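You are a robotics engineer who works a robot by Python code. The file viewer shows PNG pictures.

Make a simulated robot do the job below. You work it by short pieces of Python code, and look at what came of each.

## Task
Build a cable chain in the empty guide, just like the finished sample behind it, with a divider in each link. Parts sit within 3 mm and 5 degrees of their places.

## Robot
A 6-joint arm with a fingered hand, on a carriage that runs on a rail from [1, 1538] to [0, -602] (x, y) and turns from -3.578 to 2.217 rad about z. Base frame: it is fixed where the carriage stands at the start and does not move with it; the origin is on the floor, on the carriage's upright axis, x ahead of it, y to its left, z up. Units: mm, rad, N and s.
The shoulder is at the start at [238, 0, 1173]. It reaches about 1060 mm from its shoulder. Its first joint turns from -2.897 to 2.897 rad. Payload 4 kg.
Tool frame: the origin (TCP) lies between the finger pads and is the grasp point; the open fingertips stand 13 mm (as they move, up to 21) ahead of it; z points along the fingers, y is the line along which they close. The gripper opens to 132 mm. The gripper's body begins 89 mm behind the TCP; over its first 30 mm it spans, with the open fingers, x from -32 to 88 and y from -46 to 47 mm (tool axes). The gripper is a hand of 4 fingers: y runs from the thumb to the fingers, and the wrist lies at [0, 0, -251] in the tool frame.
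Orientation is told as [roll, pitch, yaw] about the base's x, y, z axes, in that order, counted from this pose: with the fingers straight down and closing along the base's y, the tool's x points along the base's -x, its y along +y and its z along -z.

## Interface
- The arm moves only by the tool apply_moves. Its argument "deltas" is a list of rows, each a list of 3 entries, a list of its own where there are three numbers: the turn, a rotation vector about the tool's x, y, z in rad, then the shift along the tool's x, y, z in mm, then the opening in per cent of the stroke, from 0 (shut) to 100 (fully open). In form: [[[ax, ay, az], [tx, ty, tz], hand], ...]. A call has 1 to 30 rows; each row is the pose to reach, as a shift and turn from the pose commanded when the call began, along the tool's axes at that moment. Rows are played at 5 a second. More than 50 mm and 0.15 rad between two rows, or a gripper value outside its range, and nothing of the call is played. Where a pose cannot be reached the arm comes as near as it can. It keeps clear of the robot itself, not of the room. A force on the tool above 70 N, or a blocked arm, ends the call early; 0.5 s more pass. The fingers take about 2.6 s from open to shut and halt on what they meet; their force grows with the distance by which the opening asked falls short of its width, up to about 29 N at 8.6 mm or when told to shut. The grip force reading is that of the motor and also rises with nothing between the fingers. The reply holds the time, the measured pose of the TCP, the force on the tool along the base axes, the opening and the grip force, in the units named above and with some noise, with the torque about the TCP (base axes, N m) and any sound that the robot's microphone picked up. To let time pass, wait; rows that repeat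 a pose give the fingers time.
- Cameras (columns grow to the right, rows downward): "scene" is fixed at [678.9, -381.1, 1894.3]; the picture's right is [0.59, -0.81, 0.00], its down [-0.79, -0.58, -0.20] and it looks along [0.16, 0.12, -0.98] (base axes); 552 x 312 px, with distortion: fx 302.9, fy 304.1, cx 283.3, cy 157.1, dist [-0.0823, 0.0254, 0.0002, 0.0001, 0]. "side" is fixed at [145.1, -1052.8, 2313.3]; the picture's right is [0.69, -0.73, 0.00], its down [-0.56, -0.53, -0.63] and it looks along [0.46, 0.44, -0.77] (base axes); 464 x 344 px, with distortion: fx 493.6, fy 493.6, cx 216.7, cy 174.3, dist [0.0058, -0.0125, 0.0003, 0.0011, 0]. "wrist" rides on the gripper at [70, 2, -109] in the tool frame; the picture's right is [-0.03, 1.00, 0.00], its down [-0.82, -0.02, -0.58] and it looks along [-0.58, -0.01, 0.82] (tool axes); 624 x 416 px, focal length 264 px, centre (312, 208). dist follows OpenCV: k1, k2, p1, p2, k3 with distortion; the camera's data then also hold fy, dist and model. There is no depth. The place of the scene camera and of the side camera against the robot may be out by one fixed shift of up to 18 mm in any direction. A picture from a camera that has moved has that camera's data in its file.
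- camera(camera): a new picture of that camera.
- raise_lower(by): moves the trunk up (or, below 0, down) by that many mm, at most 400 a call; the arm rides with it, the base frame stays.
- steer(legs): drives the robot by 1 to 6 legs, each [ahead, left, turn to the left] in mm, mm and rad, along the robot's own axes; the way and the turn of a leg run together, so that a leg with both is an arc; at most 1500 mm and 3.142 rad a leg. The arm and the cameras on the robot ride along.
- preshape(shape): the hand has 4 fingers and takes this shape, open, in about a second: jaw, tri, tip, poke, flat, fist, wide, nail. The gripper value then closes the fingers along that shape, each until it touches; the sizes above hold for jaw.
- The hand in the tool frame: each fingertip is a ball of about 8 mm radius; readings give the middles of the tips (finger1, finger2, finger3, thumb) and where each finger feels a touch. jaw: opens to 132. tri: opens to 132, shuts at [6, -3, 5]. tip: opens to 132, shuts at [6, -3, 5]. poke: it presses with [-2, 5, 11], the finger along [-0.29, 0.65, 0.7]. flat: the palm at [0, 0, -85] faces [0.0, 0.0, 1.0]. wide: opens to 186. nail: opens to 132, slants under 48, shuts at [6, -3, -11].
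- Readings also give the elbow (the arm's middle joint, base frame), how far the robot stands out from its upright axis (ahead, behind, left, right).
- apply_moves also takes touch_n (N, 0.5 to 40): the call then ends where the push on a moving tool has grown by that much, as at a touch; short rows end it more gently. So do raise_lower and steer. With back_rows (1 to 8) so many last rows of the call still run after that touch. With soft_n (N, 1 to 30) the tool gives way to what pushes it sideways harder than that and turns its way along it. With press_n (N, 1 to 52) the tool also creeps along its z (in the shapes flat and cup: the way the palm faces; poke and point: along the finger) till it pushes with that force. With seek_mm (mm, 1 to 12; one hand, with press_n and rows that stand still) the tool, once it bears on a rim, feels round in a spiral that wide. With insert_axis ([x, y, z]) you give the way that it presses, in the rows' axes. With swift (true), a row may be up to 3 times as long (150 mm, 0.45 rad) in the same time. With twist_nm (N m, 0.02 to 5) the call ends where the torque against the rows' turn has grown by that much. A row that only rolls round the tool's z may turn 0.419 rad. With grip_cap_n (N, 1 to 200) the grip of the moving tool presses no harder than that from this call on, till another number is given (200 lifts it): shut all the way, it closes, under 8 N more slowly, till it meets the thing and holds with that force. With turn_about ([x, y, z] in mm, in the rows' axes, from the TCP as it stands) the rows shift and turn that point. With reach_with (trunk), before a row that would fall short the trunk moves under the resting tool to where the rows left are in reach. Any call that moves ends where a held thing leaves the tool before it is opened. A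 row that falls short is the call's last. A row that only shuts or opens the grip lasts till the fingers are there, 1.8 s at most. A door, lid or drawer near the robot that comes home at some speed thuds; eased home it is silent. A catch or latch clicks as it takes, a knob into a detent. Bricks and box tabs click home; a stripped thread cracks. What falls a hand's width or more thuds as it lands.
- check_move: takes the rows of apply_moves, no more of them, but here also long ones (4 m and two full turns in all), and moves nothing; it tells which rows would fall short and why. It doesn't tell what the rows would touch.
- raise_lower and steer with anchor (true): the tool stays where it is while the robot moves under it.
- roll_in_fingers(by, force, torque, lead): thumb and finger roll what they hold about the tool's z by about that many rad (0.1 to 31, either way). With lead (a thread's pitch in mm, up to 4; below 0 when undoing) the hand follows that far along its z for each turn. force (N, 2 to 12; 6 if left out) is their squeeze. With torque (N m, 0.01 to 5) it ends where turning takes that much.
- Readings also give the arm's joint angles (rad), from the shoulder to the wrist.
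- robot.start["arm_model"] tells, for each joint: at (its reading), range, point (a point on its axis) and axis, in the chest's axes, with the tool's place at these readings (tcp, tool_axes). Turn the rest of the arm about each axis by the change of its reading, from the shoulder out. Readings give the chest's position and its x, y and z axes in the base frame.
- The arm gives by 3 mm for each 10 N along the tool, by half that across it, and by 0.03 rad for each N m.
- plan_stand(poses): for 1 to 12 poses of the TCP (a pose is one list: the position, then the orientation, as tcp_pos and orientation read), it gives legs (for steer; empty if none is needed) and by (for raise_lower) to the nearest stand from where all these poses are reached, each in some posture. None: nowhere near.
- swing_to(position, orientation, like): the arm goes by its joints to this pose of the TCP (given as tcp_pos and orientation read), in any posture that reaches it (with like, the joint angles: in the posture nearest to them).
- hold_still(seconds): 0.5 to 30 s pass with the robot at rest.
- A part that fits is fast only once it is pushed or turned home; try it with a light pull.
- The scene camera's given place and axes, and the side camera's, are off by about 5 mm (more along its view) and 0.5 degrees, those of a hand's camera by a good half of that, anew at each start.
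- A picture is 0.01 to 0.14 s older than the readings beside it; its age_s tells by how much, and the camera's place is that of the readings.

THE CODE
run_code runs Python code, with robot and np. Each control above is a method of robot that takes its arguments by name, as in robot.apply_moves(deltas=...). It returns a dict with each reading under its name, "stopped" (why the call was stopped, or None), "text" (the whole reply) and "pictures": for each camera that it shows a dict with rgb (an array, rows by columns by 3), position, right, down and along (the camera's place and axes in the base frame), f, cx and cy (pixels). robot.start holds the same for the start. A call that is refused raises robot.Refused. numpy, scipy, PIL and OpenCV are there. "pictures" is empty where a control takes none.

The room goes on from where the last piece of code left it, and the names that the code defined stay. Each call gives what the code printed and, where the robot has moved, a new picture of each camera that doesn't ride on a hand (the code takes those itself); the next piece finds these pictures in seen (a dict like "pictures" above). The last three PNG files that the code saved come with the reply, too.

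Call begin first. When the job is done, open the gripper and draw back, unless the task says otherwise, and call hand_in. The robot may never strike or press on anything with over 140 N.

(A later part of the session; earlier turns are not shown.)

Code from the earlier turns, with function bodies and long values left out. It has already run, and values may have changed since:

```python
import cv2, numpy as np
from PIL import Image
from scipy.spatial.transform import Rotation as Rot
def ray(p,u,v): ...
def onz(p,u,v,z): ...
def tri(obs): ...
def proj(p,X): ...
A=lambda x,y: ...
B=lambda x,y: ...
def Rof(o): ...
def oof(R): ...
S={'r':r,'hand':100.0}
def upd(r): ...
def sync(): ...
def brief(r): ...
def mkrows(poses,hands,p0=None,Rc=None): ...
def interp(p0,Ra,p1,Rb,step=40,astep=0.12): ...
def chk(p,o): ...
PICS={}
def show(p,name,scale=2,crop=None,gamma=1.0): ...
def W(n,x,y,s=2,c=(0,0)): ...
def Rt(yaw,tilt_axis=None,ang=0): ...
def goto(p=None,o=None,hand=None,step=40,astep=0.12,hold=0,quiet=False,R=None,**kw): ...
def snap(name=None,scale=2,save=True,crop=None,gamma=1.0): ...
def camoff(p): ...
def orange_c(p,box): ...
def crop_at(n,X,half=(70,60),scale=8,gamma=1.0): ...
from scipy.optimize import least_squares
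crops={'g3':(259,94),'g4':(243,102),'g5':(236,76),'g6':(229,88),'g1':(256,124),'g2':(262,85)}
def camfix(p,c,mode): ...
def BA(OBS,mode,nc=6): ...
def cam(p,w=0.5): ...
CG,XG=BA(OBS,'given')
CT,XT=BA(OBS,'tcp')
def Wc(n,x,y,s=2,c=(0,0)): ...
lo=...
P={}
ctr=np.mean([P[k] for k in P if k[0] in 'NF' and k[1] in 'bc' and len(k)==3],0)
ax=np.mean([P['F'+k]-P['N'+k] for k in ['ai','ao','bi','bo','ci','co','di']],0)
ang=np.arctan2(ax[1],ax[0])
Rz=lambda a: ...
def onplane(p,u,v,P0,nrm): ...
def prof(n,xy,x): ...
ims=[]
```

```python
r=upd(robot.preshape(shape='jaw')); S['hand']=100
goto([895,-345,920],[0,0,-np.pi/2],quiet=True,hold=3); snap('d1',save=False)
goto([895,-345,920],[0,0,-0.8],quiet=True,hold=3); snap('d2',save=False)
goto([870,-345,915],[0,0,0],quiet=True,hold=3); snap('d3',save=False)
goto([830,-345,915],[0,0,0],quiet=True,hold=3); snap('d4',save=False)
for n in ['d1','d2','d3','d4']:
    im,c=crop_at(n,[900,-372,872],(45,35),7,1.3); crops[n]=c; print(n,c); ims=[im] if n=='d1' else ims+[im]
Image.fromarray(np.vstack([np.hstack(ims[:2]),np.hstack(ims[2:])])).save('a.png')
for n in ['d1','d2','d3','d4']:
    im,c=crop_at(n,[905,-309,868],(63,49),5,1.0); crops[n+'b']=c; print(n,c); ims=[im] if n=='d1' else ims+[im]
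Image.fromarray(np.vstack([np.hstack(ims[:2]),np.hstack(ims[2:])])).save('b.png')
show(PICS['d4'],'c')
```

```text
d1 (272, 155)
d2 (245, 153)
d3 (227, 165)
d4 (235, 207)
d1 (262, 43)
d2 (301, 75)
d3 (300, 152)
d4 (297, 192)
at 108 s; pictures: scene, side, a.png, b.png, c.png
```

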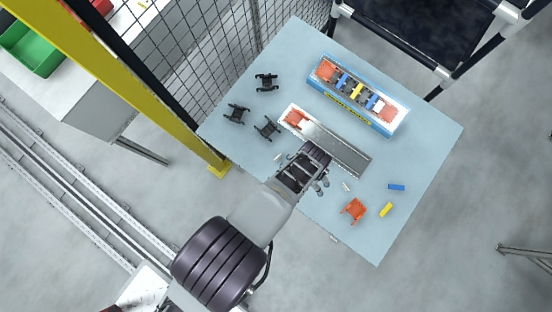

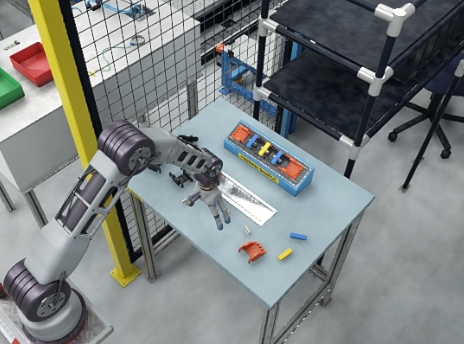

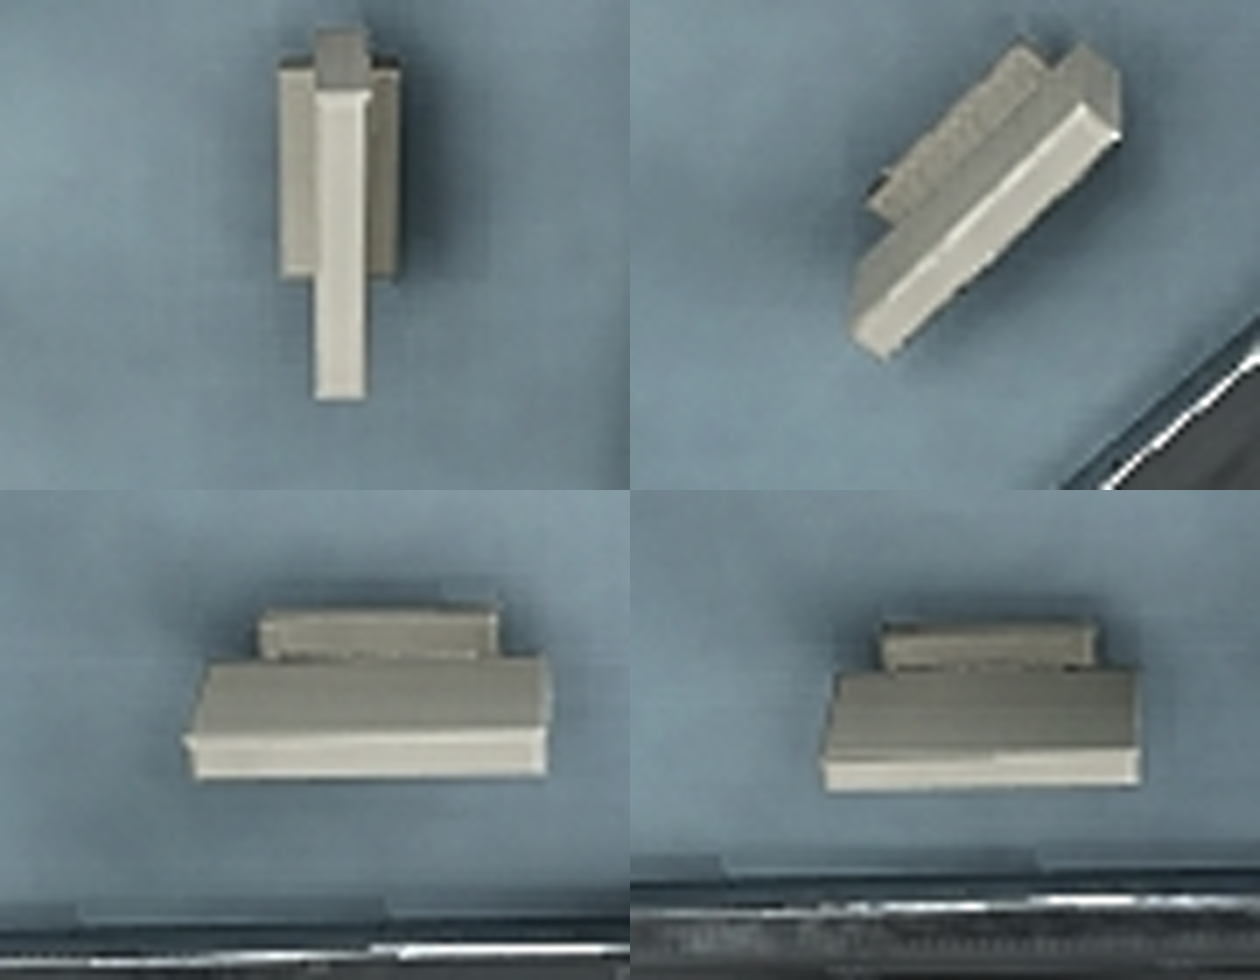

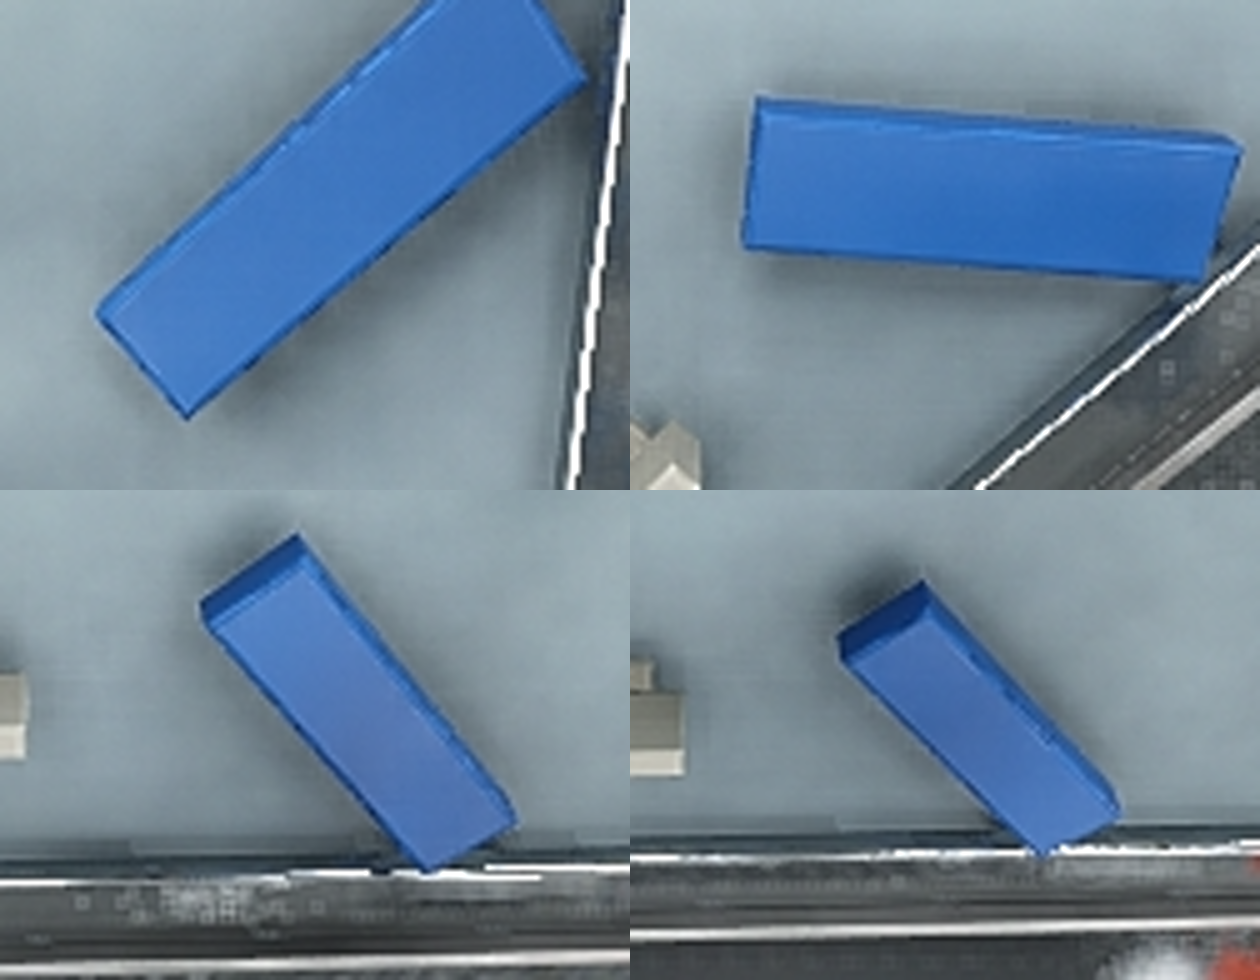

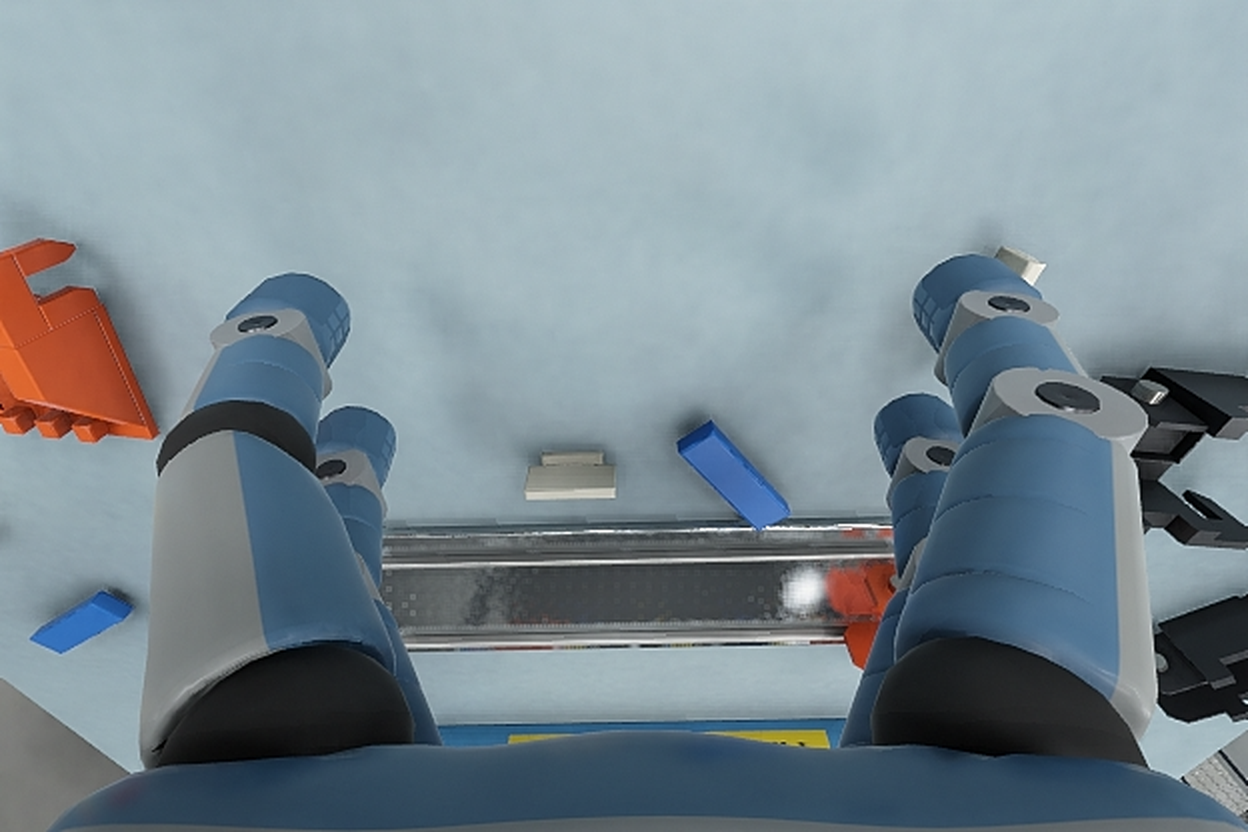

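```python
do={'d1':dict(tPN=(316,90),tPF=(371,90),tMN=(314,400),tMF=(365,400),bPN=(316,28),fPN=(280,70),fMN=(280,277)),
'd2':dict(tPN=(451,101),tPF=(490,137),tMN=(222,332),tMF=(255,361),bPN=(451,38),fPN=(392,43),fMN=(238,206)),
'd3':dict(tPN=(547,238),tPF=(546,284),tMN=(189,248),tMF=(194,289),bPN=(548,165),fPN=(498,122),fMN=(260,130)),
'd4':dict(tPN=(509,258),tPF=(509,295),tMN=(194,269),tMF=(196,302),bPN=(511,177),fPN=(465,135),fMN=(252,141))}
for k in do['d1']: print(k,*tri([Wc(n,*do[n][k],7,crops[n]) for n in do]))
bo={'d1':dict(A=(188,420),B=(97,318),C=(587,80)),'d2':dict(A=(113,247),B=(126,112),C=(570,285),D=(612,150)),'d3':dict(A=(205,140),B=(308,70),C=(427,385),D=(518,333)),'d4':dict(A=(211,173),B=(299,122),C=(415,370),D=(491,324))}
PB={}
for k in 'ABCD': PB[k],e=tri([Wc(n,*bo[n][k],5,crops[n+'b']) for n in bo if k in bo[n]]); print(k,PB[k],e)
print(np.linalg.norm(PB['A']-PB['B']),np.linalg.norm(PB['A']-PB['C']),np.linalg.norm(PB['D']-PB['B']),np.linalg.norm(PB['D']-PB['C']))
print(tri([Wc('d3',297,42,5,crops['d3b']),Wc('d4',293,89,5,crops['d4b']),Wc('d2',126,95,5,crops['d2b'])]))
# sample divider top and bar top
cn=(160,110)
for nm,a,b,c in [('divtop far-left',(472,312),(817,305),None),('divtop near-left',(473,347),(817,340),None),('bar far',(515,157),(897,148),None),('bar near',(526,503),(895,494),None)]:
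    print(nm,*tri([Wc('n1',*a,4,cn),Wc('n2',*b,4,cn)]))
for nm,a,b in [('divtop far-right',(675,309),(1030,303)),('divtop near-right',(675,341),(1030,332)),('bar far r',(621,155),(1003,147)),('bar near r',(625,502),(993,492))]:
    print(nm,*tri([Wc('n1',*a,4,cn),Wc('n2',*b,4,cn)]))
```

```text
tPN [ 896.75 -352.    879.19] [0.55, 1.15, 0.25, 1.4]
tPF [ 901.79 -352.2   879.5 ] [0.67, 1.21, 0.11, 1.5]
tMN [ 896.16 -385.75  880.11] [0.12, 1.19, 0.3, 1.46]
tMF [ 901.1  -386.24  879.86] [0.37, 1.25, 0.4, 1.58]
bPN [ 896.85 -352.04  865.76] [0.59, 1.27, 0.22, 1.3]
fPN [ 893.29 -357.24  863.03] [0.44, 0.87, 0.47, 0.92]
fMN [ 892.86 -381.29  863.74] [0.14, 0.51, 0.55, 0.93]
A [ 886.64 -327.81  872.45] [0.62, 1.53, 0.28, 1.34]
B [ 876.81 -315.39  873.33] [0.68, 1.27, 0.47, 1.31]
C [ 930.25 -293.06  873.27] [0.64, 1.04, 0.34, 0.95]
D [ 919.49 -281.54  874.26] [0.87, 0.16, 0.95]
15.868725066437396 55.768457764567295 54.48102326244587 15.790815989311344
(array([ 875.95, -315.47,  866.84]), [0.11, 1.08, 0.97])
divtop far-left [1160.77 -304.57  951.51] [0.17, 0.17]
divtop near-left [1155.25 -304.51  949.35] [0.15, 0.15]
bar far [1177.39 -314.35  974.05] [0.14, 0.14]
bar near [1127.58 -314.04  953.53] [0.06, 0.06]
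divtop far-right [1158.9  -338.86  954.85] [0.27, 0.27]
divtop near-right [1154.07 -338.72  953.43] [0.01, 0.01]
bar far r [1177.43 -330.63  973.42] [0.22, 0.22]
bar near r [1127.62 -329.78  952.47] [0.13, 0.13]
at 108 s; pictures: none, as the robot has not moved
```

```python
from scipy.spatial import ConvexHull
from scipy.ndimage import map_coordinates, gaussian_filter
class Model:
    def __init__(s): s.sol=[]; s.edges=[]
    def solid(s,V):
        h=ConvexHull(np.array(V,float)); s.sol.append(np.unique(h.equations.round(6),axis=0))
    def prism(s,prof,x0,x1,mirror=True,edges=True,solid=True,skip=()):
        for sg in ([1,-1] if mirror else [1]):
            if solid: s.solid([(sg*x,y,z) for x in (x0,x1) for y,z in prof])
            if edges:
                for i,(y,z) in enumerate(prof):
                    y2,z2=prof[(i+1)%len(prof)]
                    if i not in skip:
                        for x in (x0,x1): s.edges.append(((sg*x,y,z),(sg*x,y2,z2)))
                    s.edges.append(((sg*x0,y,z),(sg*x1,y,z)))
    def box(s,x0,x1,y0,y1,z0,z1,**k): s.prism([(y0,z0),(y1,z0),(y1,z1),(y0,z1)],x0,x1,**k)
    def done(s,ds=1.0):
        P=[];T=[]
        for a,b in s.edges:
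            a=np.array(a,float);b=np.array(b,float);L=np.linalg.norm(b-a)
            if L<2: continue
            n=max(1,int((L-1.5)/ds))
            for t in (np.arange(n)+.5)/n: P.append(a+(b-a)*(0.75+t*(L-1.5))/L);T.append((b-a)/L)
        P=np.array(P);T=np.array(T)
        # keep only real creases: test occupancy round the edge
        keep=[]
        for p,t in zip(P,T):
            e1=np.cross(t,[0.3,0.5,0.81]);e1/=np.linalg.norm(e1);e2=np.cross(t,e1)
            a=np.arange(48)*2*np.pi/48;q=p+0.3*(np.outer(np.cos(a),e1)+np.outer(np.sin(a),e2))
            f=s.inside(q).mean(); keep.append(0.03<f<0.44 or 0.56<f<0.9)
        s.P=P[keep];s.T=T[keep];return s
    def inside(s,q):
        m=np.zeros(len(q),bool)
        for E in s.sol: m|=((q@E[:,:3].T+E[:,3])<=1e-6).all(1)
        return m
    def hit(s,P,c,eps=0.05):
        D=c-P;D/=np.linalg.norm(D,axis=1)[:,None];m=np.zeros(len(P),bool)
        for E in s.sol:
            a=P@E[:,:3].T+E[:,3]+eps;b=D@E[:,:3].T
            with np.errstate(divide='ignore',invalid='ignore'): t=-a/b
            lo_=np.where(b<0,t,-np.inf).max(1);hi=np.where(b>0,t,np.inf).min(1)
            par=((np.abs(b)<1e-12)&(a>0)).any(1)
            m|=(hi>np.maximum(lo_,0))&~par
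        return m
def hookplate(m):
    m.prism([(18.2,0),(34,0),(40,-6),(40,-10.7),(18.2,-10.7)],24.4,28.2)
    m.prism([(18.2,-10.7),(25.2,-10.7),(25.2,-25),(23,-28.5),(18.2,-28.5)],24.4,28.2)
    m.prism([(33.7,-10.7),(40,-10.7),(40,-23.5),(36.7,-29),(33.7,-24)],24.4,28.2)
def innerplate(m):
    m.prism([(-18.2,-1),(-35.7,-1),(-41.7,-7.5),(-41.7,-22.5),(-35.7,-29),(-18.2,-29)],20.2,23.1)
    m.prism([(-30+4*np.cos(a),-15+4*np.sin(a)) for a in np.arange(8)*np.pi/4+np.pi/8],23.1,28,edges=False)
LK=Model()
LK.box(20.2,28.2,-18.2,18.2,-30,-8); LK.box(20.2,28.2,-18.2,-9.2,-8,0); LK.box(20.2,28.2,9.2,18.2,-8,0)
LK.box(-20.2,20.2,-18.2,18.2,-30,-27,mirror=False); hookplate(LK); innerplate(LK); LK.done()
FB=Model()  # fixed end piece, in a link's frame (pins at y=-30)
FB.prism([(-18.2,0),(0.1,0),(30.2,-26.3),(30.2,-30),(-18.2,-30)],20.2,28.2); FB.box(-28.2,28.2,-18.2,36,-30,-26.3,mirror=False); innerplate(FB); FB.done()
EB=Model()
EB.prism([(18.2,0),(-0.1,0),(-30.2,-26.3),(-30.2,-30),(18.2,-30)],20.2,28.2); EB.box(-28.2,28.2,-36,18.2,-30,-26.3,mirror=False); hookplate(EB); EB.done()
DV=Model() # origin top centre
DV.box(-2.5,2.5,-17,17,-14,0,mirror=False); DV.box(-6,6,-12,12,-18,-16,mirror=False); DV.box(-2.5,2.5,-12,12,-16,-14,mirror=False,edges=False); DV.done(0.7)
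BR=Model(); BR.box(-28,28,-8,8,-7,0,mirror=False); BR.done()
def fingers_occ(p,Pw,rad=11):
    # capsules from each tip toward the hand, tool frame
    if 'tips' not in p: return np.zeros(len(Pw),bool)
    Pt=(Pw-p['tcp'])@p['R']; c=(p['position']-p['tcp'])@p['R']; m=np.zeros(len(Pw),bool)
    D=c-Pt;L=np.linalg.norm(D,axis=1);D/=L[:,None]
    for t in np.array(p['tips']):
        sg=np.sign(t[1]); k=np.array([t[0],sg*max(abs(t[1])+8,32+0.6*abs(t[1])),t[2]-42]); b=np.array([t[0],sg*36,-85])
        cs=[(t+(k-t)*a,rad-1+4*a) for a in np.linspace(0,1,9)]+[(k+(b-k)*a,15) for a in np.linspace(0,1,6)]
        for q,rr in cs:
            s_=((q-Pt)*D).sum(1); d=np.linalg.norm(Pt+D*np.clip(s_,0,L)[:,None]-q,axis=1); m|=d<rr
    return m
_snap=snap
def snap(name=None,scale=2,save=False,crop=None,gamma=1.0):
    p=_snap(name,scale,save,crop,gamma); p['tips']=np.array(S['r']['fingertips']); p['cp']=S['cp'].copy(); p['cR']=S['cR'].copy(); return p
def visible(m,p,X,R,others=()):
    Pw=m.P@R.T+X; v=~m.hit(m.P.copy(),R.T@(p['position']-X))
    for mo,Xo,Ro in others: v&=~mo.hit((Pw-Xo)@Ro,Ro.T@(p['position']-Xo),eps=-0.3)
    v&=~fingers_occ(p,Pw); uv=proj(p,Pw); v&=(uv[:,0]>6)&(uv[:,0]<617)&(uv[:,1]>6)&(uv[:,1]<360)
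    return v
def prep(p):
    return gaussian_filter((p['rgb']/255.)**0.6*255,(0.6,0.6,0))
def fit(m,ps,X,R,dof='xyY',others=(),ranges=(5,4,3,2,1.5,1.5),thr=4,sel=None,verbose=True,prior=None):
    if isinstance(ps,dict): ps=[ps]
    X=np.array(X,float);R=R.copy();ims=[prep(p) for p in ps];idx=['xyzRPY'.index(c) for c in dof]
    def pose(z):
        d=np.zeros(6);d[idx]=z; return X+R@d[:3],R@Rot.from_rotvec(d[3:]/30).as_matrix()
    for rg in ranges:
        data=[]
        for p,im in zip(ps,ims):
            v=visible(m,p,X,R,others)
            if sel is not None: v&=sel(m.P)
            P=m.P[v];Pw=P@R.T+X;uv=proj(p,Pw);t=proj(p,Pw+m.T[v]@R.T*0.5)-uv;ln=np.linalg.norm(t,axis=1);t/=ln[:,None]+1e-9;n=np.stack([-t[:,1],t[:,0]],1)
            s=np.arange(-rg-0.5,rg+0.51,0.25);q=uv[:,None]+n[:,None]*s[None,:,None]
            I=np.stack([sum(map_coordinates(im[...,c],[q[...,1]+k*t[:,None,1],q[...,0]+k*t[:,None,0]],order=1,mode='nearest') for k in (-1,0,1))/3 for c in range(3)],-1)
            G=np.linalg.norm(I[:,4:]-I[:,:-4],axis=2)/np.sqrt(3);ss=s[2:-2]
            pk=np.zeros_like(G,bool);pk[:,1:-1]=(G[:,1:-1]>=G[:,:-2])&(G[:,1:-1]>=G[:,2:])
            sc_=np.where(pk,np.sqrt(G)*np.exp(-0.5*(ss/(0.7*rg))**2),0);j=sc_.argmax(1);i=np.arange(len(P));g=G[i,j];ok=(sc_[i,j]>0)&(g>thr)&(ln>0.15)
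            j=np.clip(j,1,G.shape[1]-2);a,b,c=G[i,j-1],G[i,j],G[i,j+1];off=ss[j]+0.25*np.clip(0.5*(a-c)/(a-2*b+c-1e-9),-1,1)
            data.append((p,P[ok],(uv+n*off[:,None])[ok],n[ok],np.minimum(g[ok]/20,1)**0.5))
        def res(z):
            X2,R2=pose(z); return np.concatenate([((proj(p,P@R2.T+X2)-q)*n).sum(1)*w for p,P,q,n,w in data]+[z*0.3])
        so=least_squares(res,np.zeros(len(idx)),loss='cauchy',f_scale=max(0.4,rg/4)); X,R=pose(so.x)
    if verbose: print('fit',X,'rpy deg',np.degrees(Rot.from_matrix(R).as_euler('xyz')),'n',len(so.fun),'med',round(float(np.median(np.abs(so.fun))),2))
    return X,R
def overlay(p,items,half=(90,65),scale=7,gamma=0.6,ctr=None):
    u,v=proj(p,items[0][1] if ctr is None else ctr)[0]; u0=int(np.clip(u-half[0],0,624-2*half[0])); v0=int(np.clip(v-half[1],0,416-2*half[1]))
    im=(255*(p['rgb'][v0:v0+2*half[1],u0:u0+2*half[0]]/255.)**gamma).astype(np.uint8); im=cv2.resize(im,None,fx=scale,fy=scale,interpolation=cv2.INTER_CUBIC)
    for k,(m,X,R) in enumerate(items):
        v_=visible(m,p,X,R,[it for j,it in enumerate(items) if j!=k])
        if not v_.any(): continue
        for a,b in proj(p,m.P[v_]@R.T+X): cv2.circle(im,(int(round((a-u0+.5)*scale-.5)),int(round((b-v0+.5)*scale-.5))),1,[(0,255,0),(255,0,255),(0,200,255),(255,255,0),(255,0,0)][k%5],-1)
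    return im
def savegrid(ims,name,cols=2):
    while len(ims)%cols: ims=ims+[np.zeros_like(ims[0])]
    Image.fromarray(np.vstack([np.hstack(ims[i:i+cols]) for i in range(0,len(ims),cols)])).save(name+'.png')
ims=[]
for n in ['l1','l2','l3','l4']:
    p=cam(PICS[n]); X,R=fit(LK,p,ctr,Rz(ang),'xyzY'); ims.append(overlay(p,[(LK,X,R)],(85,75),4,ctr=X-[0,0,12]))
savegrid(ims,'a'); ims=[]
for n in ['g1','g2','g3','g4','g5','g6']:
    p=cam(PICS[n]); X,R=fit(FB,p,[980.3,-202.1,897.5],Rz(-0.005),'xyzY'); ims.append(overlay(p,[(FB,X,R)],(80,65),4,1,ctr=X-[0,0,12]))
savegrid(ims,'b')
```

```text
fit [ 891.77 -145.87  892.  ] rpy deg [ 0.    0.   -8.29] n 741 med 0.3
fit [ 891.74 -144.1   892.12] rpy deg [ 0.    0.   -8.14] n 833 med 0.26
fit [ 889.95 -145.03  892.54] rpy deg [ 0.    0.   -8.04] n 723 med 0.28
fit [ 890.45 -146.02  893.83] rpy deg [ 0.    0.   -7.96] n 731 med 0.29
fit [ 979.57 -201.6   897.36] rpy deg [ 0.    0.   -0.32] n 613 med 0.2
fit [ 979.73 -202.81  897.65] rpy deg [ 0.    0.   -0.16] n 555 med 0.23
fit [ 980.87 -202.04  897.73] rpy deg [ 0.    0.   -0.37] n 611 med 0.19
fit [ 980.46 -203.26  898.04] rpy deg [ 0.    0.   -0.37] n 572 med 0.18
fit [ 980.37 -201.45  897.24] rpy deg [ 0.    0.   -0.37] n 533 med 0.27
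fit [ 979.93 -202.08  897.56] rpy deg [ 0.   0.  -0.3] n 565 med 0.17
at 108 s; pictures: a.png, b.png
```

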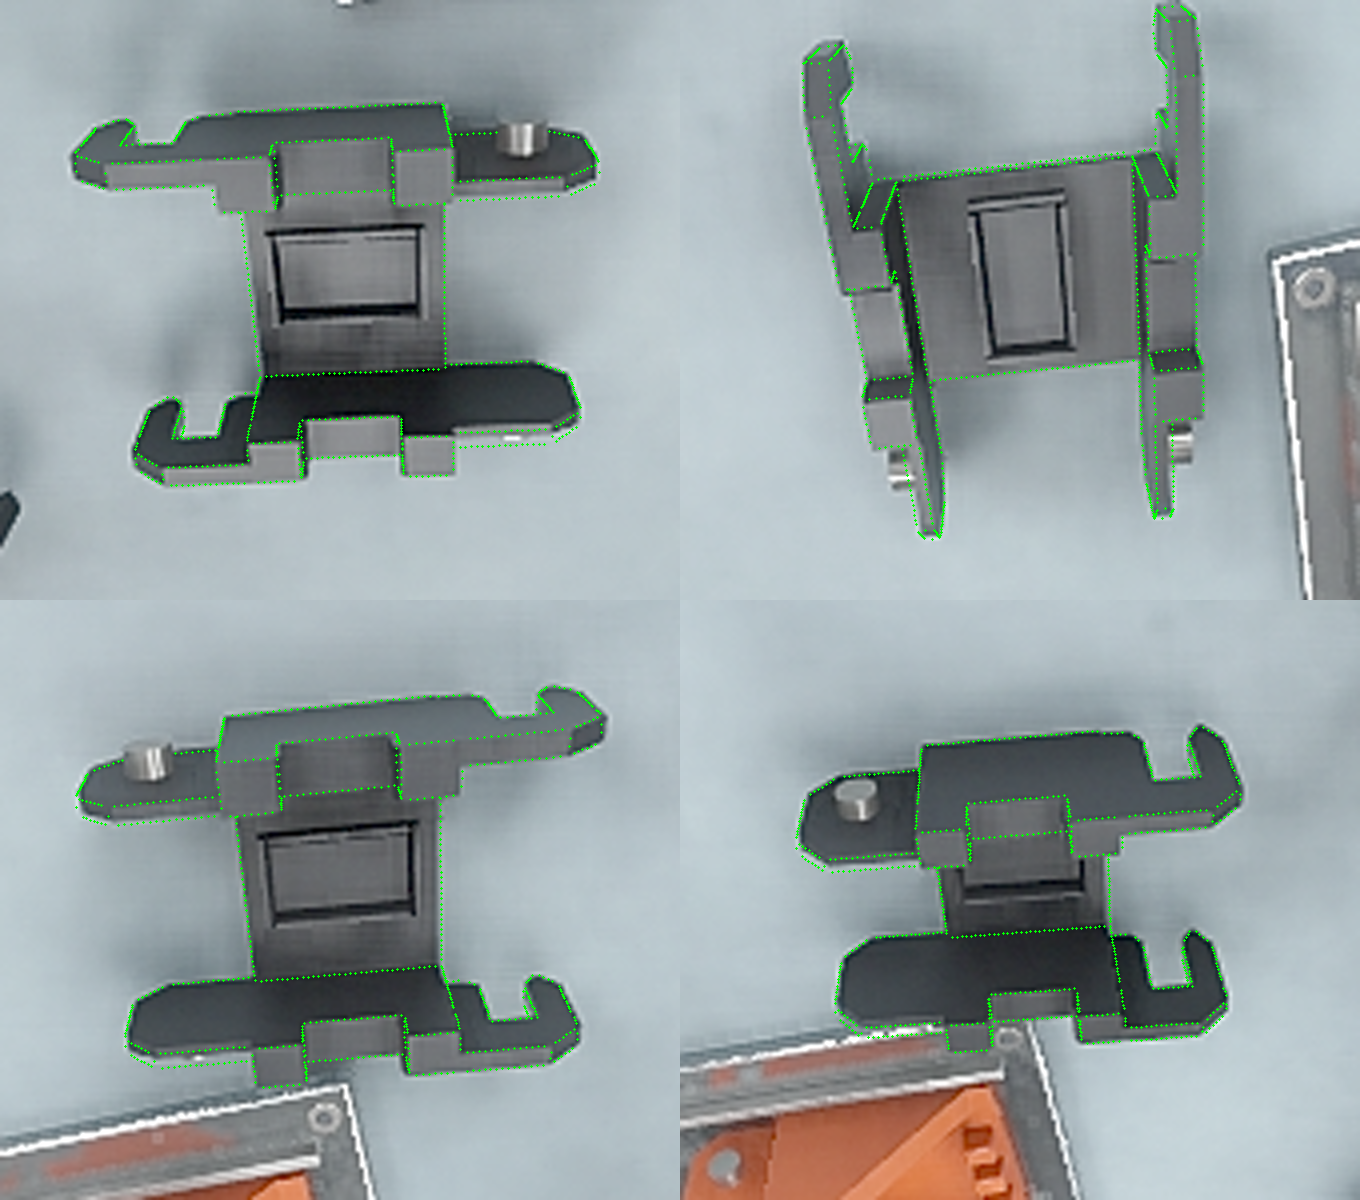

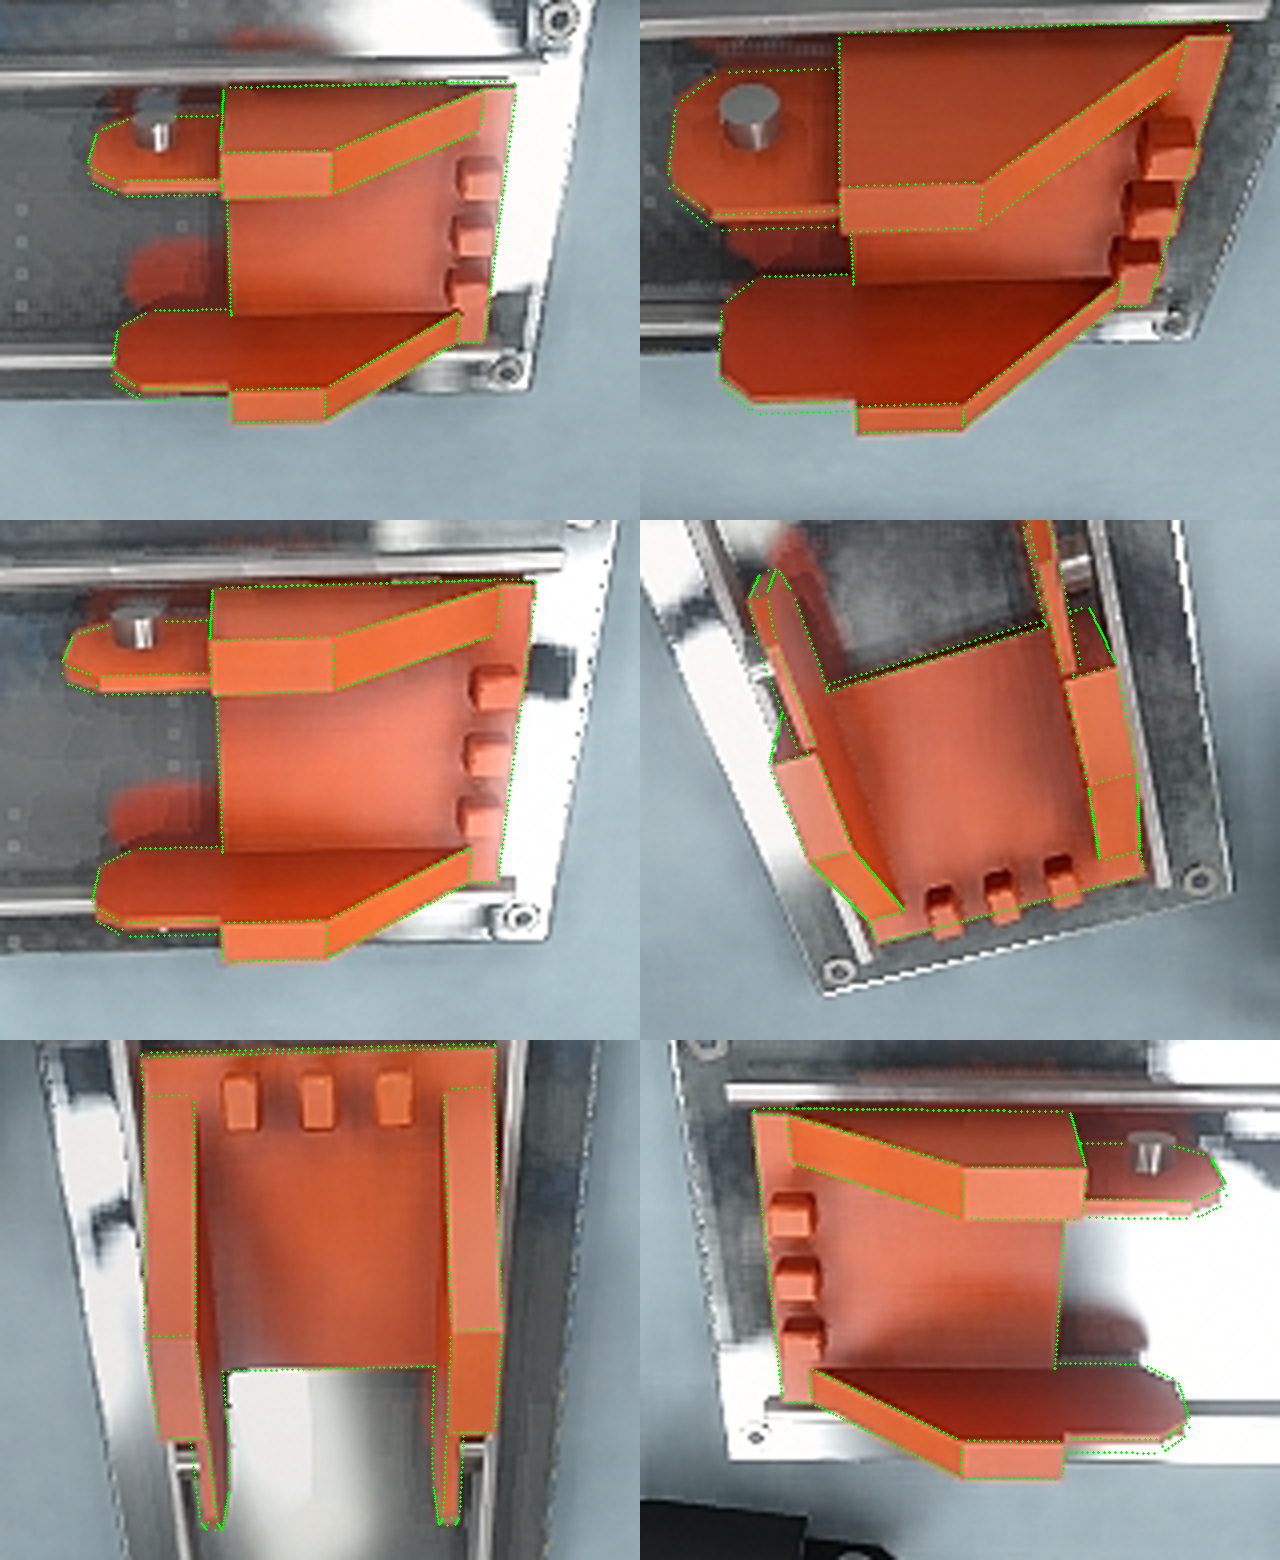

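```python
def innerplate(m):
    m.prism([(-18.2,-2.2),(-35.7,-2.2),(-41.7,-8.2),(-41.7,-22),(-35.7,-28),(-18.2,-28)],20.2,22.9)
    m.prism([(-30+4*np.cos(a),-15+4*np.sin(a)) for a in np.arange(8)*np.pi/4+np.pi/8],22.9,28,edges=False)
LK=Model()
LK.box(20.2,28.2,-18.2,18.2,-30,-8); LK.box(20.2,28.2,-18.2,-9.2,-8,0); LK.box(20.2,28.2,9.2,18.2,-8,0)
LK.box(-20.2,20.2,-18.2,18.2,-30,-26.5,mirror=False); hookplate(LK); innerplate(LK); LK.done()
FB=Model()
FB.prism([(-18.2,0),(0.1,0),(30.2,-26.3),(30.2,-30),(-18.2,-30)],20.2,28.2); FB.box(-28.2,28.2,-18.2,36,-30,-26.3,mirror=False); innerplate(FB); FB.done()
ps=[cam(PICS[n]) for n in ['s1','s2','s3']]
Rs_=Rot.from_euler('xyz',[0,-0.37,-0.005]).as_matrix()
res_={}
for nm,y in [('b1',-264.5),('ye',-324.3),('b2',-384)]:
    res_[nm]=fit(BR,ps[0],[1157,y,953.5],Rs_,'xyz')
ims=[]
for n in ['s2','s3']:
    p=cam(PICS[n]); its=[]
    its.append((FB,)+fit(FB,p,[1157.5,-204.5,953.5],Rs_,'xyz')) if n=='s2' else its.append((EB,)+fit(EB,p,[1156.5,-444,953.5],Rs_,'xyz'))
    for y in ([-264.5,-324.3] if n=='s2' else [-384,-324.3]): its.append((BR,)+fit(BR,p,[1157,y,953.5],Rs_,'xyz'))
    ims.append(overlay(p,its,(150,65),4,0.8,ctr=its[1][1]))
savegrid(ims,'a',1)
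goto([800,-345,900],[0,0,0],quiet=True,hold=1)
r=goto([800,-345,868],step=2,touch_n=3); print(r['text'])
r=upd(robot.hold_still(seconds=0.5)); brief(r)
goto([800,-345,940],quiet=True)
```

```text
fit [1155.06 -261.43  956.43] rpy deg [  0.   -21.2   -0.29] n 204 med 0.35
fit [1155.06 -322.56  960.67] rpy deg [  0.   -21.2   -0.29] n 198 med 0.2
fit [1154.63 -383.57  954.28] rpy deg [  0.   -21.2   -0.29] n 218 med 0.33
fit [1156.21 -202.88  964.12] rpy deg [  0.   -21.2   -0.29] n 579 med 0.44
fit [1155.47 -262.04  960.66] rpy deg [  0.   -21.2   -0.29] n 139 med 0.25
fit [1154.7  -322.82  957.61] rpy deg [  0.   -21.2   -0.29] n 212 med 0.33
fit [1154.79 -442.6   959.79] rpy deg [  0.   -21.2   -0.29] n 590 med 0.41
fit [1155.05 -381.85  956.03] rpy deg [  0.   -21.2   -0.29] n 209 med 0.3
fit [1155.34 -324.51  957.05] rpy deg [  0.   -21.2   -0.29] n 101 med 0.19
t 112.5 p [800.3, -345.6, 872.1] o [0.002, -0.001, -0.001] F [-0.4, -0.4, 1.6] M [-0.03, -0.01, -0.01] w 131.0 ff 0.0 stop stopped in row 16: the force on the tool changed by as much as was asked; the commanded pose now lies on the row's line, as far along as the tool got
   > touch: [-, [-18.3, 74.1, 12.6], [-18.2, -73.5, 11.7], [18.7, -73.8, 11.9]]
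   > joints allow a turn about the tool's z of: [4.538, -1.396]
   > stopped in row 16: the force on the tool changed by as much as was asked; the commanded pose now lies on the row's line, as far along as the tool got
clock: 112.5
tcp_pos: [800.3, -345.6, 872.1]
orientation: [0.002, -0.001, -0.001]
contact_force: [-0.4, -0.4, 1.6]
moment: [-0.03, -0.01, -0.01]
grip_width: 131.0
finger_force: 0.0
shape: jaw
fingertips: [[17.8, 74.0, 5.2], [-18.6, 73.9, 4.7], [-17.4, -74.1, 4.9], [17.5, -73.7, 5.3]]
touch: [-, [-18.3, 74.1, 12.6], [-18.2, -73.5, 11.7], [18.7, -73.8, 11.9]]
joint angles: [0.03, 0.829, 0.0, 1.787, 0.005, 0.524, -1.606]
elbow: [574.6, -337.6, 1429.7]
joints allow a turn about the tool's z of: [4.538, -1.396]
trunk travel left (down, up): [-488.0, 140.0]
robot x, y, heading: [0.6, -328.7, -0.004]
stands out: [851.0, 300.0, 2097.0, 503.0]
chest position: [238.5, -328.7, 1172.7]
chest axes: [[1.0, 0.0, 0.0], [0.0, 1.0, 0.0], [0.0, 0.0, 1.0]]
stopped in row 16: the force on the tool changed by as much as was asked; the commanded pose now lies on the row's line, as far along as the tool got
t 113.0 p [800.3, -345.6, 872.2] o [0.002, 0.001, -0.001] F [0.0, 0.5, 1.8] M [-0.07, -0.02, -0.03] w 131.3 ff 0.0 stop None
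   > mean force: [0.26, 0.48, 1.94]
   > touch: [-, -, [-17.9, -73.8, 11.6], [17.1, -73.6, 12.0]]
at 114 s; pictures: scene, side, a.png
```

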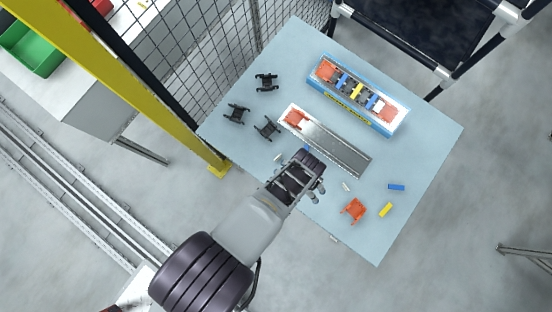

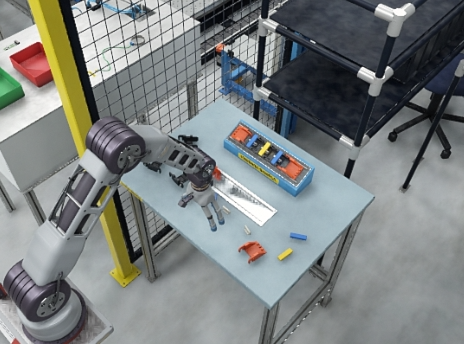

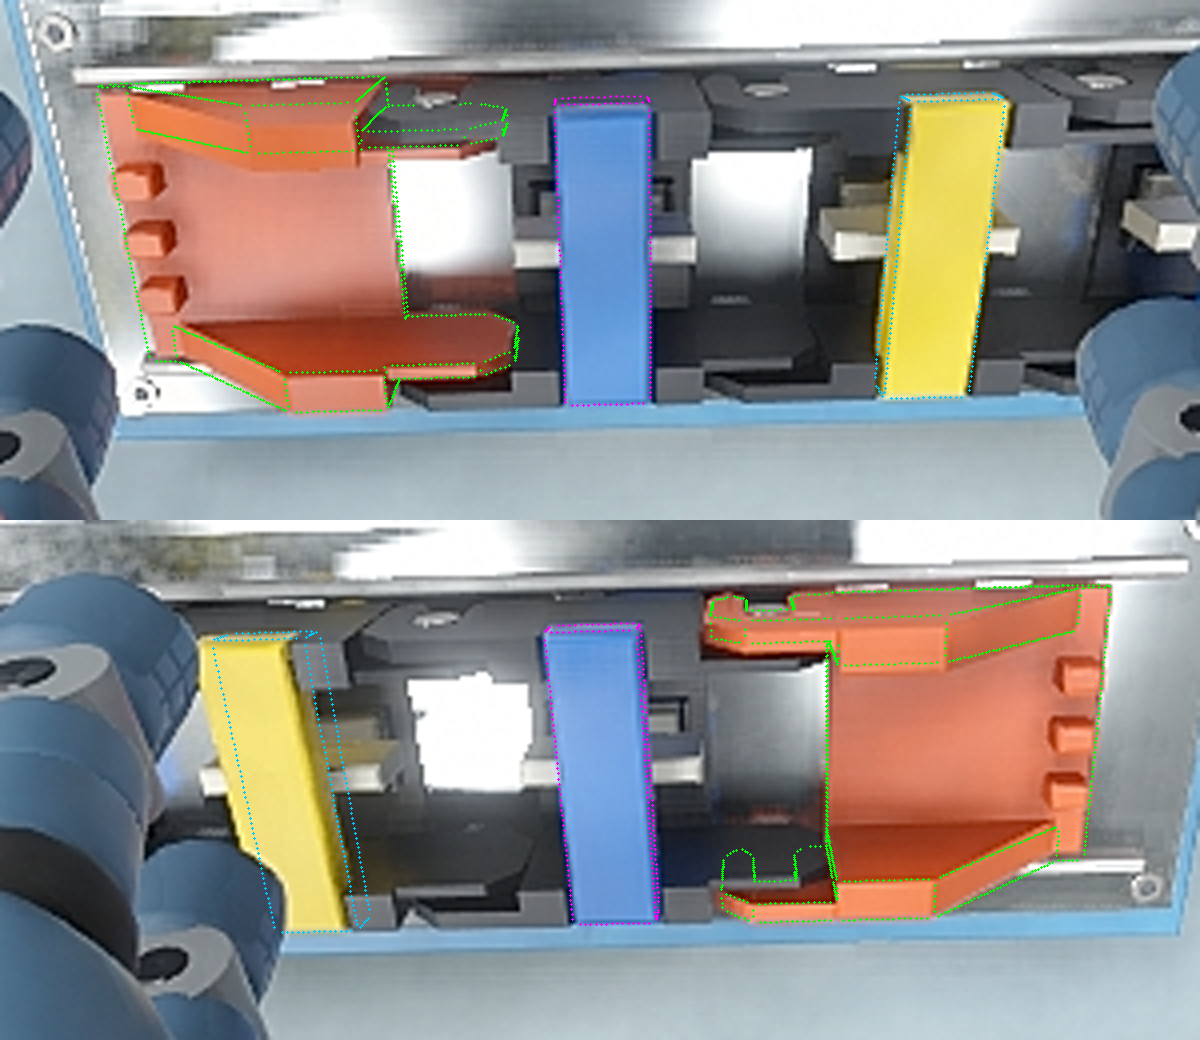

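```python
CG[2]+=2; CT[2]+=2
FBX=np.array([980.2,-202.2,895.6]); FBR=Rz(-0.0056)
goto([980,-245,940],[0,0,-np.pi/2],quiet=True,hold=2)
rng=np.random.default_rng(0); T=[]
offs=[(0,0,0),(1,0,0),(2,0,0),(2,1,0),(2,2,0),(1,2,0),(0,2,0),(0,0,0),(0,0,-5),(0,0,-10),(0,0,0),(5,0,0),(0,0,0)]
for i,d in enumerate(offs):
    goto(np.array([980,-245,940.])+d,quiet=True,hold=3); p=snap('t%d'%i); q=cam(p,0)
    X,R=fit(FB,q,FBX,FBR,'xyzY',verbose=False)
    true=p['tcp']-(X-FBX); print(d,'read-cmd',p['tcp']-p['cp'],'vis-cmd',true-p['cp'],'given-cmd',p['position']-p['R']@[69,2,-108]-p['cp'],'o',(oof(p['R'])-[0,0,-np.pi/2])*1000,'yaw',round(Rot.from_matrix(R).as_rotvec()[2]*1000,1))
```

```text
(0, 0, 0) read-cmd [-0.3  2.4 -1. ] vis-cmd [-1.24  0.96  0.  ] given-cmd [ 0.08  0.69 -1.49] o [-3.   0.   5.8] yaw -4.9
(1, 0, 0) read-cmd [0.1 0.4 0.8] vis-cmd [-0.88  0.73  1.09] given-cmd [-0.62  0.69 -1.09] o [-3.   0.   5.8] yaw -7.5
(2, 0, 0) read-cmd [-0.9 -0.4 -1.1] vis-cmd [-0.5   0.47  0.07] given-cmd [-0.42  1.19 -1.09] o [-3.   0.   5.8] yaw -5.9
(2, 1, 0) read-cmd [-1.1  0.3 -1.6] vis-cmd [-0.81  0.58  0.49] given-cmd [ 0.18  1.39 -1.09] o [-3.   0.   5.8] yaw -5.9
(2, 2, 0) read-cmd [0.9 0.8 0.3] vis-cmd [-0.61  0.89  0.55] given-cmd [0.08 1.49 0.61] o [-3.   0.   5.8] yaw -6.0
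(1, 2, 0) read-cmd [-1.7  1.9 -0.4] vis-cmd [-0.99  1.12  0.68] given-cmd [0.08 2.89 0.21] o [-3.   0.   5.8] yaw -8.3
(0, 2, 0) read-cmd [-0.7  1.9 -0.4] vis-cmd [-0.06  1.11  0.72] given-cmd [0.98 2.89 0.21] o [-3.   0.   5.8] yaw -8.7
(0, 0, 0) read-cmd [ 0.7  1.4 -0.7] vis-cmd [-0.36  1.35  0.76] given-cmd [-0.02  2.69 -0.09] o [-3.   0.   5.8] yaw -7.8
(0, 0, -5) read-cmd [0.9 1.  0.6] vis-cmd [-0.28  1.24  0.78] given-cmd [0.48 0.99 0.41] o [-3.   0.   5.8] yaw -6.3
(0, 0, -10) read-cmd [0.3 1.1 0.3] vis-cmd [-0.37  1.29  0.9 ] given-cmd [-0.02  2.89 -0.29] o [-3.   0.   5.8] yaw -7.1
(0, 0, 0) read-cmd [-0.7 -0.1 -0.4] vis-cmd [-1.09  0.7   0.33] given-cmd [ 0.28  0.39 -0.89] o [-3.   0.   5.8] yaw -5.9
(5, 0, 0) read-cmd [-0.6  1.   0.7] vis-cmd [-1.07  0.69  0.79] given-cmd [ 0.08  1.79 -0.09] o [-3.   0.   5.8] yaw -7.5
(0, 0, 0) read-cmd [ 1.1  1.4 -1.2] vis-cmd [-0.1   0.76 -0.15] given-cmd [-0.12  0.79 -0.79] o [-3.   0.   5.8] yaw -4.5
at 129 s; pictures: scene, side
```

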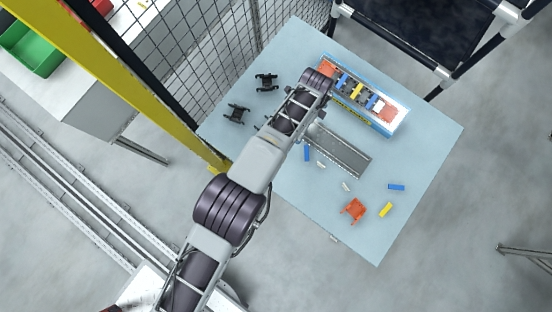

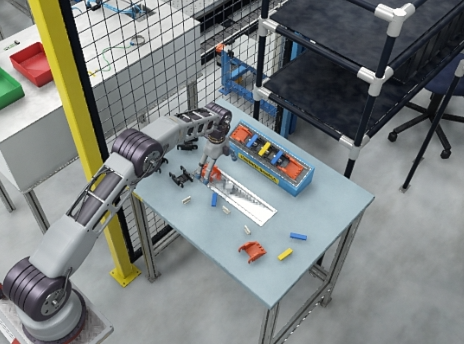

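```python
S['var']=0.7**2
def sync():
    S['cp']=S['p'].copy(); S['cR']=S['R'].copy(); S['var']=0.8**2
def filt(dist,rot=0):
    S['var']+= (0.004*dist)**2+(0.4*rot)**2+0.05**2
    K=S['var']/(S['var']+0.8**2); S['cp']=S['cp']+K*(S['p']-S['cp']); S['var']*=1-K
    S['cR']=S['cR']@Rot.from_rotvec(0.5*Rot.from_matrix(S['cR'].T@S['R']).as_rotvec()).as_matrix()
def mv(p=None,o=None,R=None,hold=3,**kw):
    "free-air move, with the tracked pose mended from the readings"
    p0=S['cp'].copy();Ra=S['cR'].copy(); kw.setdefault('quiet',True)
    r=goto(p,o,R=R,hold=hold,**kw); filt(np.linalg.norm(S['cp']-p0),Rot.from_matrix(Ra.T@S['cR']).magnitude()); return r
def camc(p,c=None):
    q=dict(p); q['tcp']=p['cp']; q['R']=p['cR']; return camfix(q,CT if c is None else c,'tcp')
names=[]
for i,yw in enumerate([-1.0,-0.4,0.2,0.8,1.3,0.5,-0.7,-1.6,-2.2,-2.8,-3.4,-4.0,-4.3,-3.1,-1.9]):
    z=[930,975,945][i%3]; back=[0,25,45][(i//2)%3]
    Rr=Rof([0,0,yw]); mv(np.array([980,-205,z])+Rr[:,0]*back*0.7+Rr[:,1]*[0,12,-12][i%3],R=Rr); snap('c%d'%i); names.append('c%d'%i)
KP=FB.P[::40]; PO={}
for n in names+['g1','g2','g3','g4','g5','g6']:
    p=PICS[n]
    if 'cp' not in p: p['cp']=p['tcp']; p['cR']=p['R']
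    q=camc(p); X,R=fit(FB,q,FBX,FBR,'xyzY',verbose=False); X,R=fit(FB,q,X,R,'xyzRPY',ranges=(2,1.5,1.5),verbose=False)
    PO[n]=proj(q,KP@R.T+X)
def res(z):
    c=z[:6]; X=np.array([z[6],z[7],z[8]]); R=Rz(z[9])
    return np.concatenate([(proj(camc(PICS[n],c),KP@R.T+X)-PO[n]).ravel()/np.sqrt(len(KP)) for n in PO]+[[(c[2]-CT[2])*2]])
so=least_squares(res,np.r_[CT,FBX,-0.0056],x_scale='jac'); print(CT[:3],CT[3:]*1000); print(so.x[:3],so.x[3:6]*1000,so.x[6:9],so.x[9]*1000)
for n in PO:
    X,R=fit(FB,camc(PICS[n],so.x[:6]),FBX,FBR,'xyzY',verbose=False); print(n,X-so.x[6:9],round(Rot.from_matrix(R).as_rotvec()[2]*1000,1))
```

```text
[ 1.18 -1.7   0.41] [-6.65 -1.02  6.26]
[ 2.03 -2.13  0.34] [-11.47   1.21   7.21] [ 979.99 -202.06  895.77] -5.856167625380532
c0 [ 0.54 -0.1   1.46] -8.7
c1 [-0.24 -0.5   0.37] -6.3
c2 [-0.17 -0.4  -0.21] -5.3
c3 [-0.52 -0.28  0.74] -5.4
c4 [-0.26  0.1   0.46] -8.3
c5 [-1.48 -0.26  1.71] -0.6
c6 [0.04 0.99 0.41] -4.6
c7 [ 0.35  0.01 -0.66] -7.4
c8 [-0.2  -0.34 -0.12] -4.3
c9 [-0.02  1.01  0.07] -6.6
c10 [0.2  0.34 0.06] -7.9
c11 [-0.26 -0.1  -0.13] -2.9
c12 [-0.24 -0.45 -0.39] -5.3
c13 [-0.56 -0.11  0.1 ] -4.1
c14 [-0.03  0.32 -0.05] -2.6
g1 [-0.85  0.38  0.11] -4.5
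g2 [ 0.68 -0.38 -0.32] -2.1
g3 [ 1.26  0.2  -0.13] -5.9
g4 [-0.07 -0.84 -0.21] -6.7
g5 [-0.54  0.14 -0.65] -4.7
g6 [-0.2   0.04 -0.33] -6.4
at 159 s; pictures: scene, side
```

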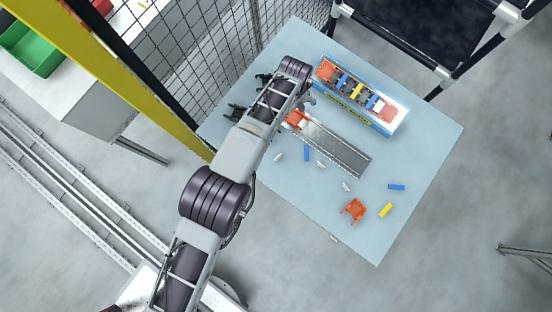

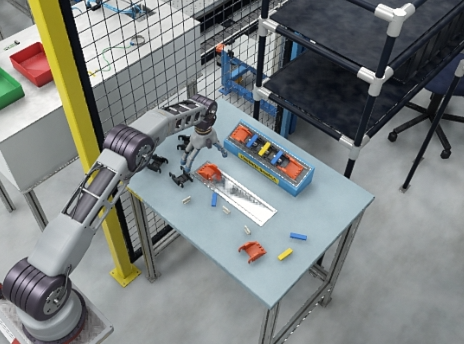

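```python
CT=so.x[:6].copy(); FBX=so.x[6:9].copy(); FBR=Rz(so.x[9]); ZT=860.2
def yawof(R): return float(np.arctan2(R[1,0],R[0,0]))
def opening(mm): return mm/132*100
LX=np.array([891,-145.3,ZT+30]); LR=Rz(-0.141)
def grasp_pose(X,R,dy=3.5,dz=-7): return X+R@[0,dy,dz], Rof([0,0,yawof(R)-np.pi/2])
gp,gR=grasp_pose(LX,LR)
mv(gp+[0,0,55],R=gR,hand=opening(78),hold=5); p=camc(snap('h'))
LX,LR=fit(LK,p,LX,LR,'xyzY'); Image.fromarray(overlay(p,[(LK,LX,LR)],(150,110),4)).save('a.png')
brief(S['r'])
```

```text
fit [ 891.69 -145.35  889.13] rpy deg [ 0.    0.   -7.99] n 818 med 0.25
t 160.6 p [891.1, -142.0, 936.9] o [-0.004, -0.002, -1.718] F [0.6, -0.4, 0.8] M [-0.04, -0.02, 0.02] w 77.4 ff 0.1 stop None
   > mean force: [-0.11, 0.25, -0.05]
   > joints allow a turn about the tool's z of: [2.443, -3.316]
at 161 s; pictures: scene, side, a.png
```

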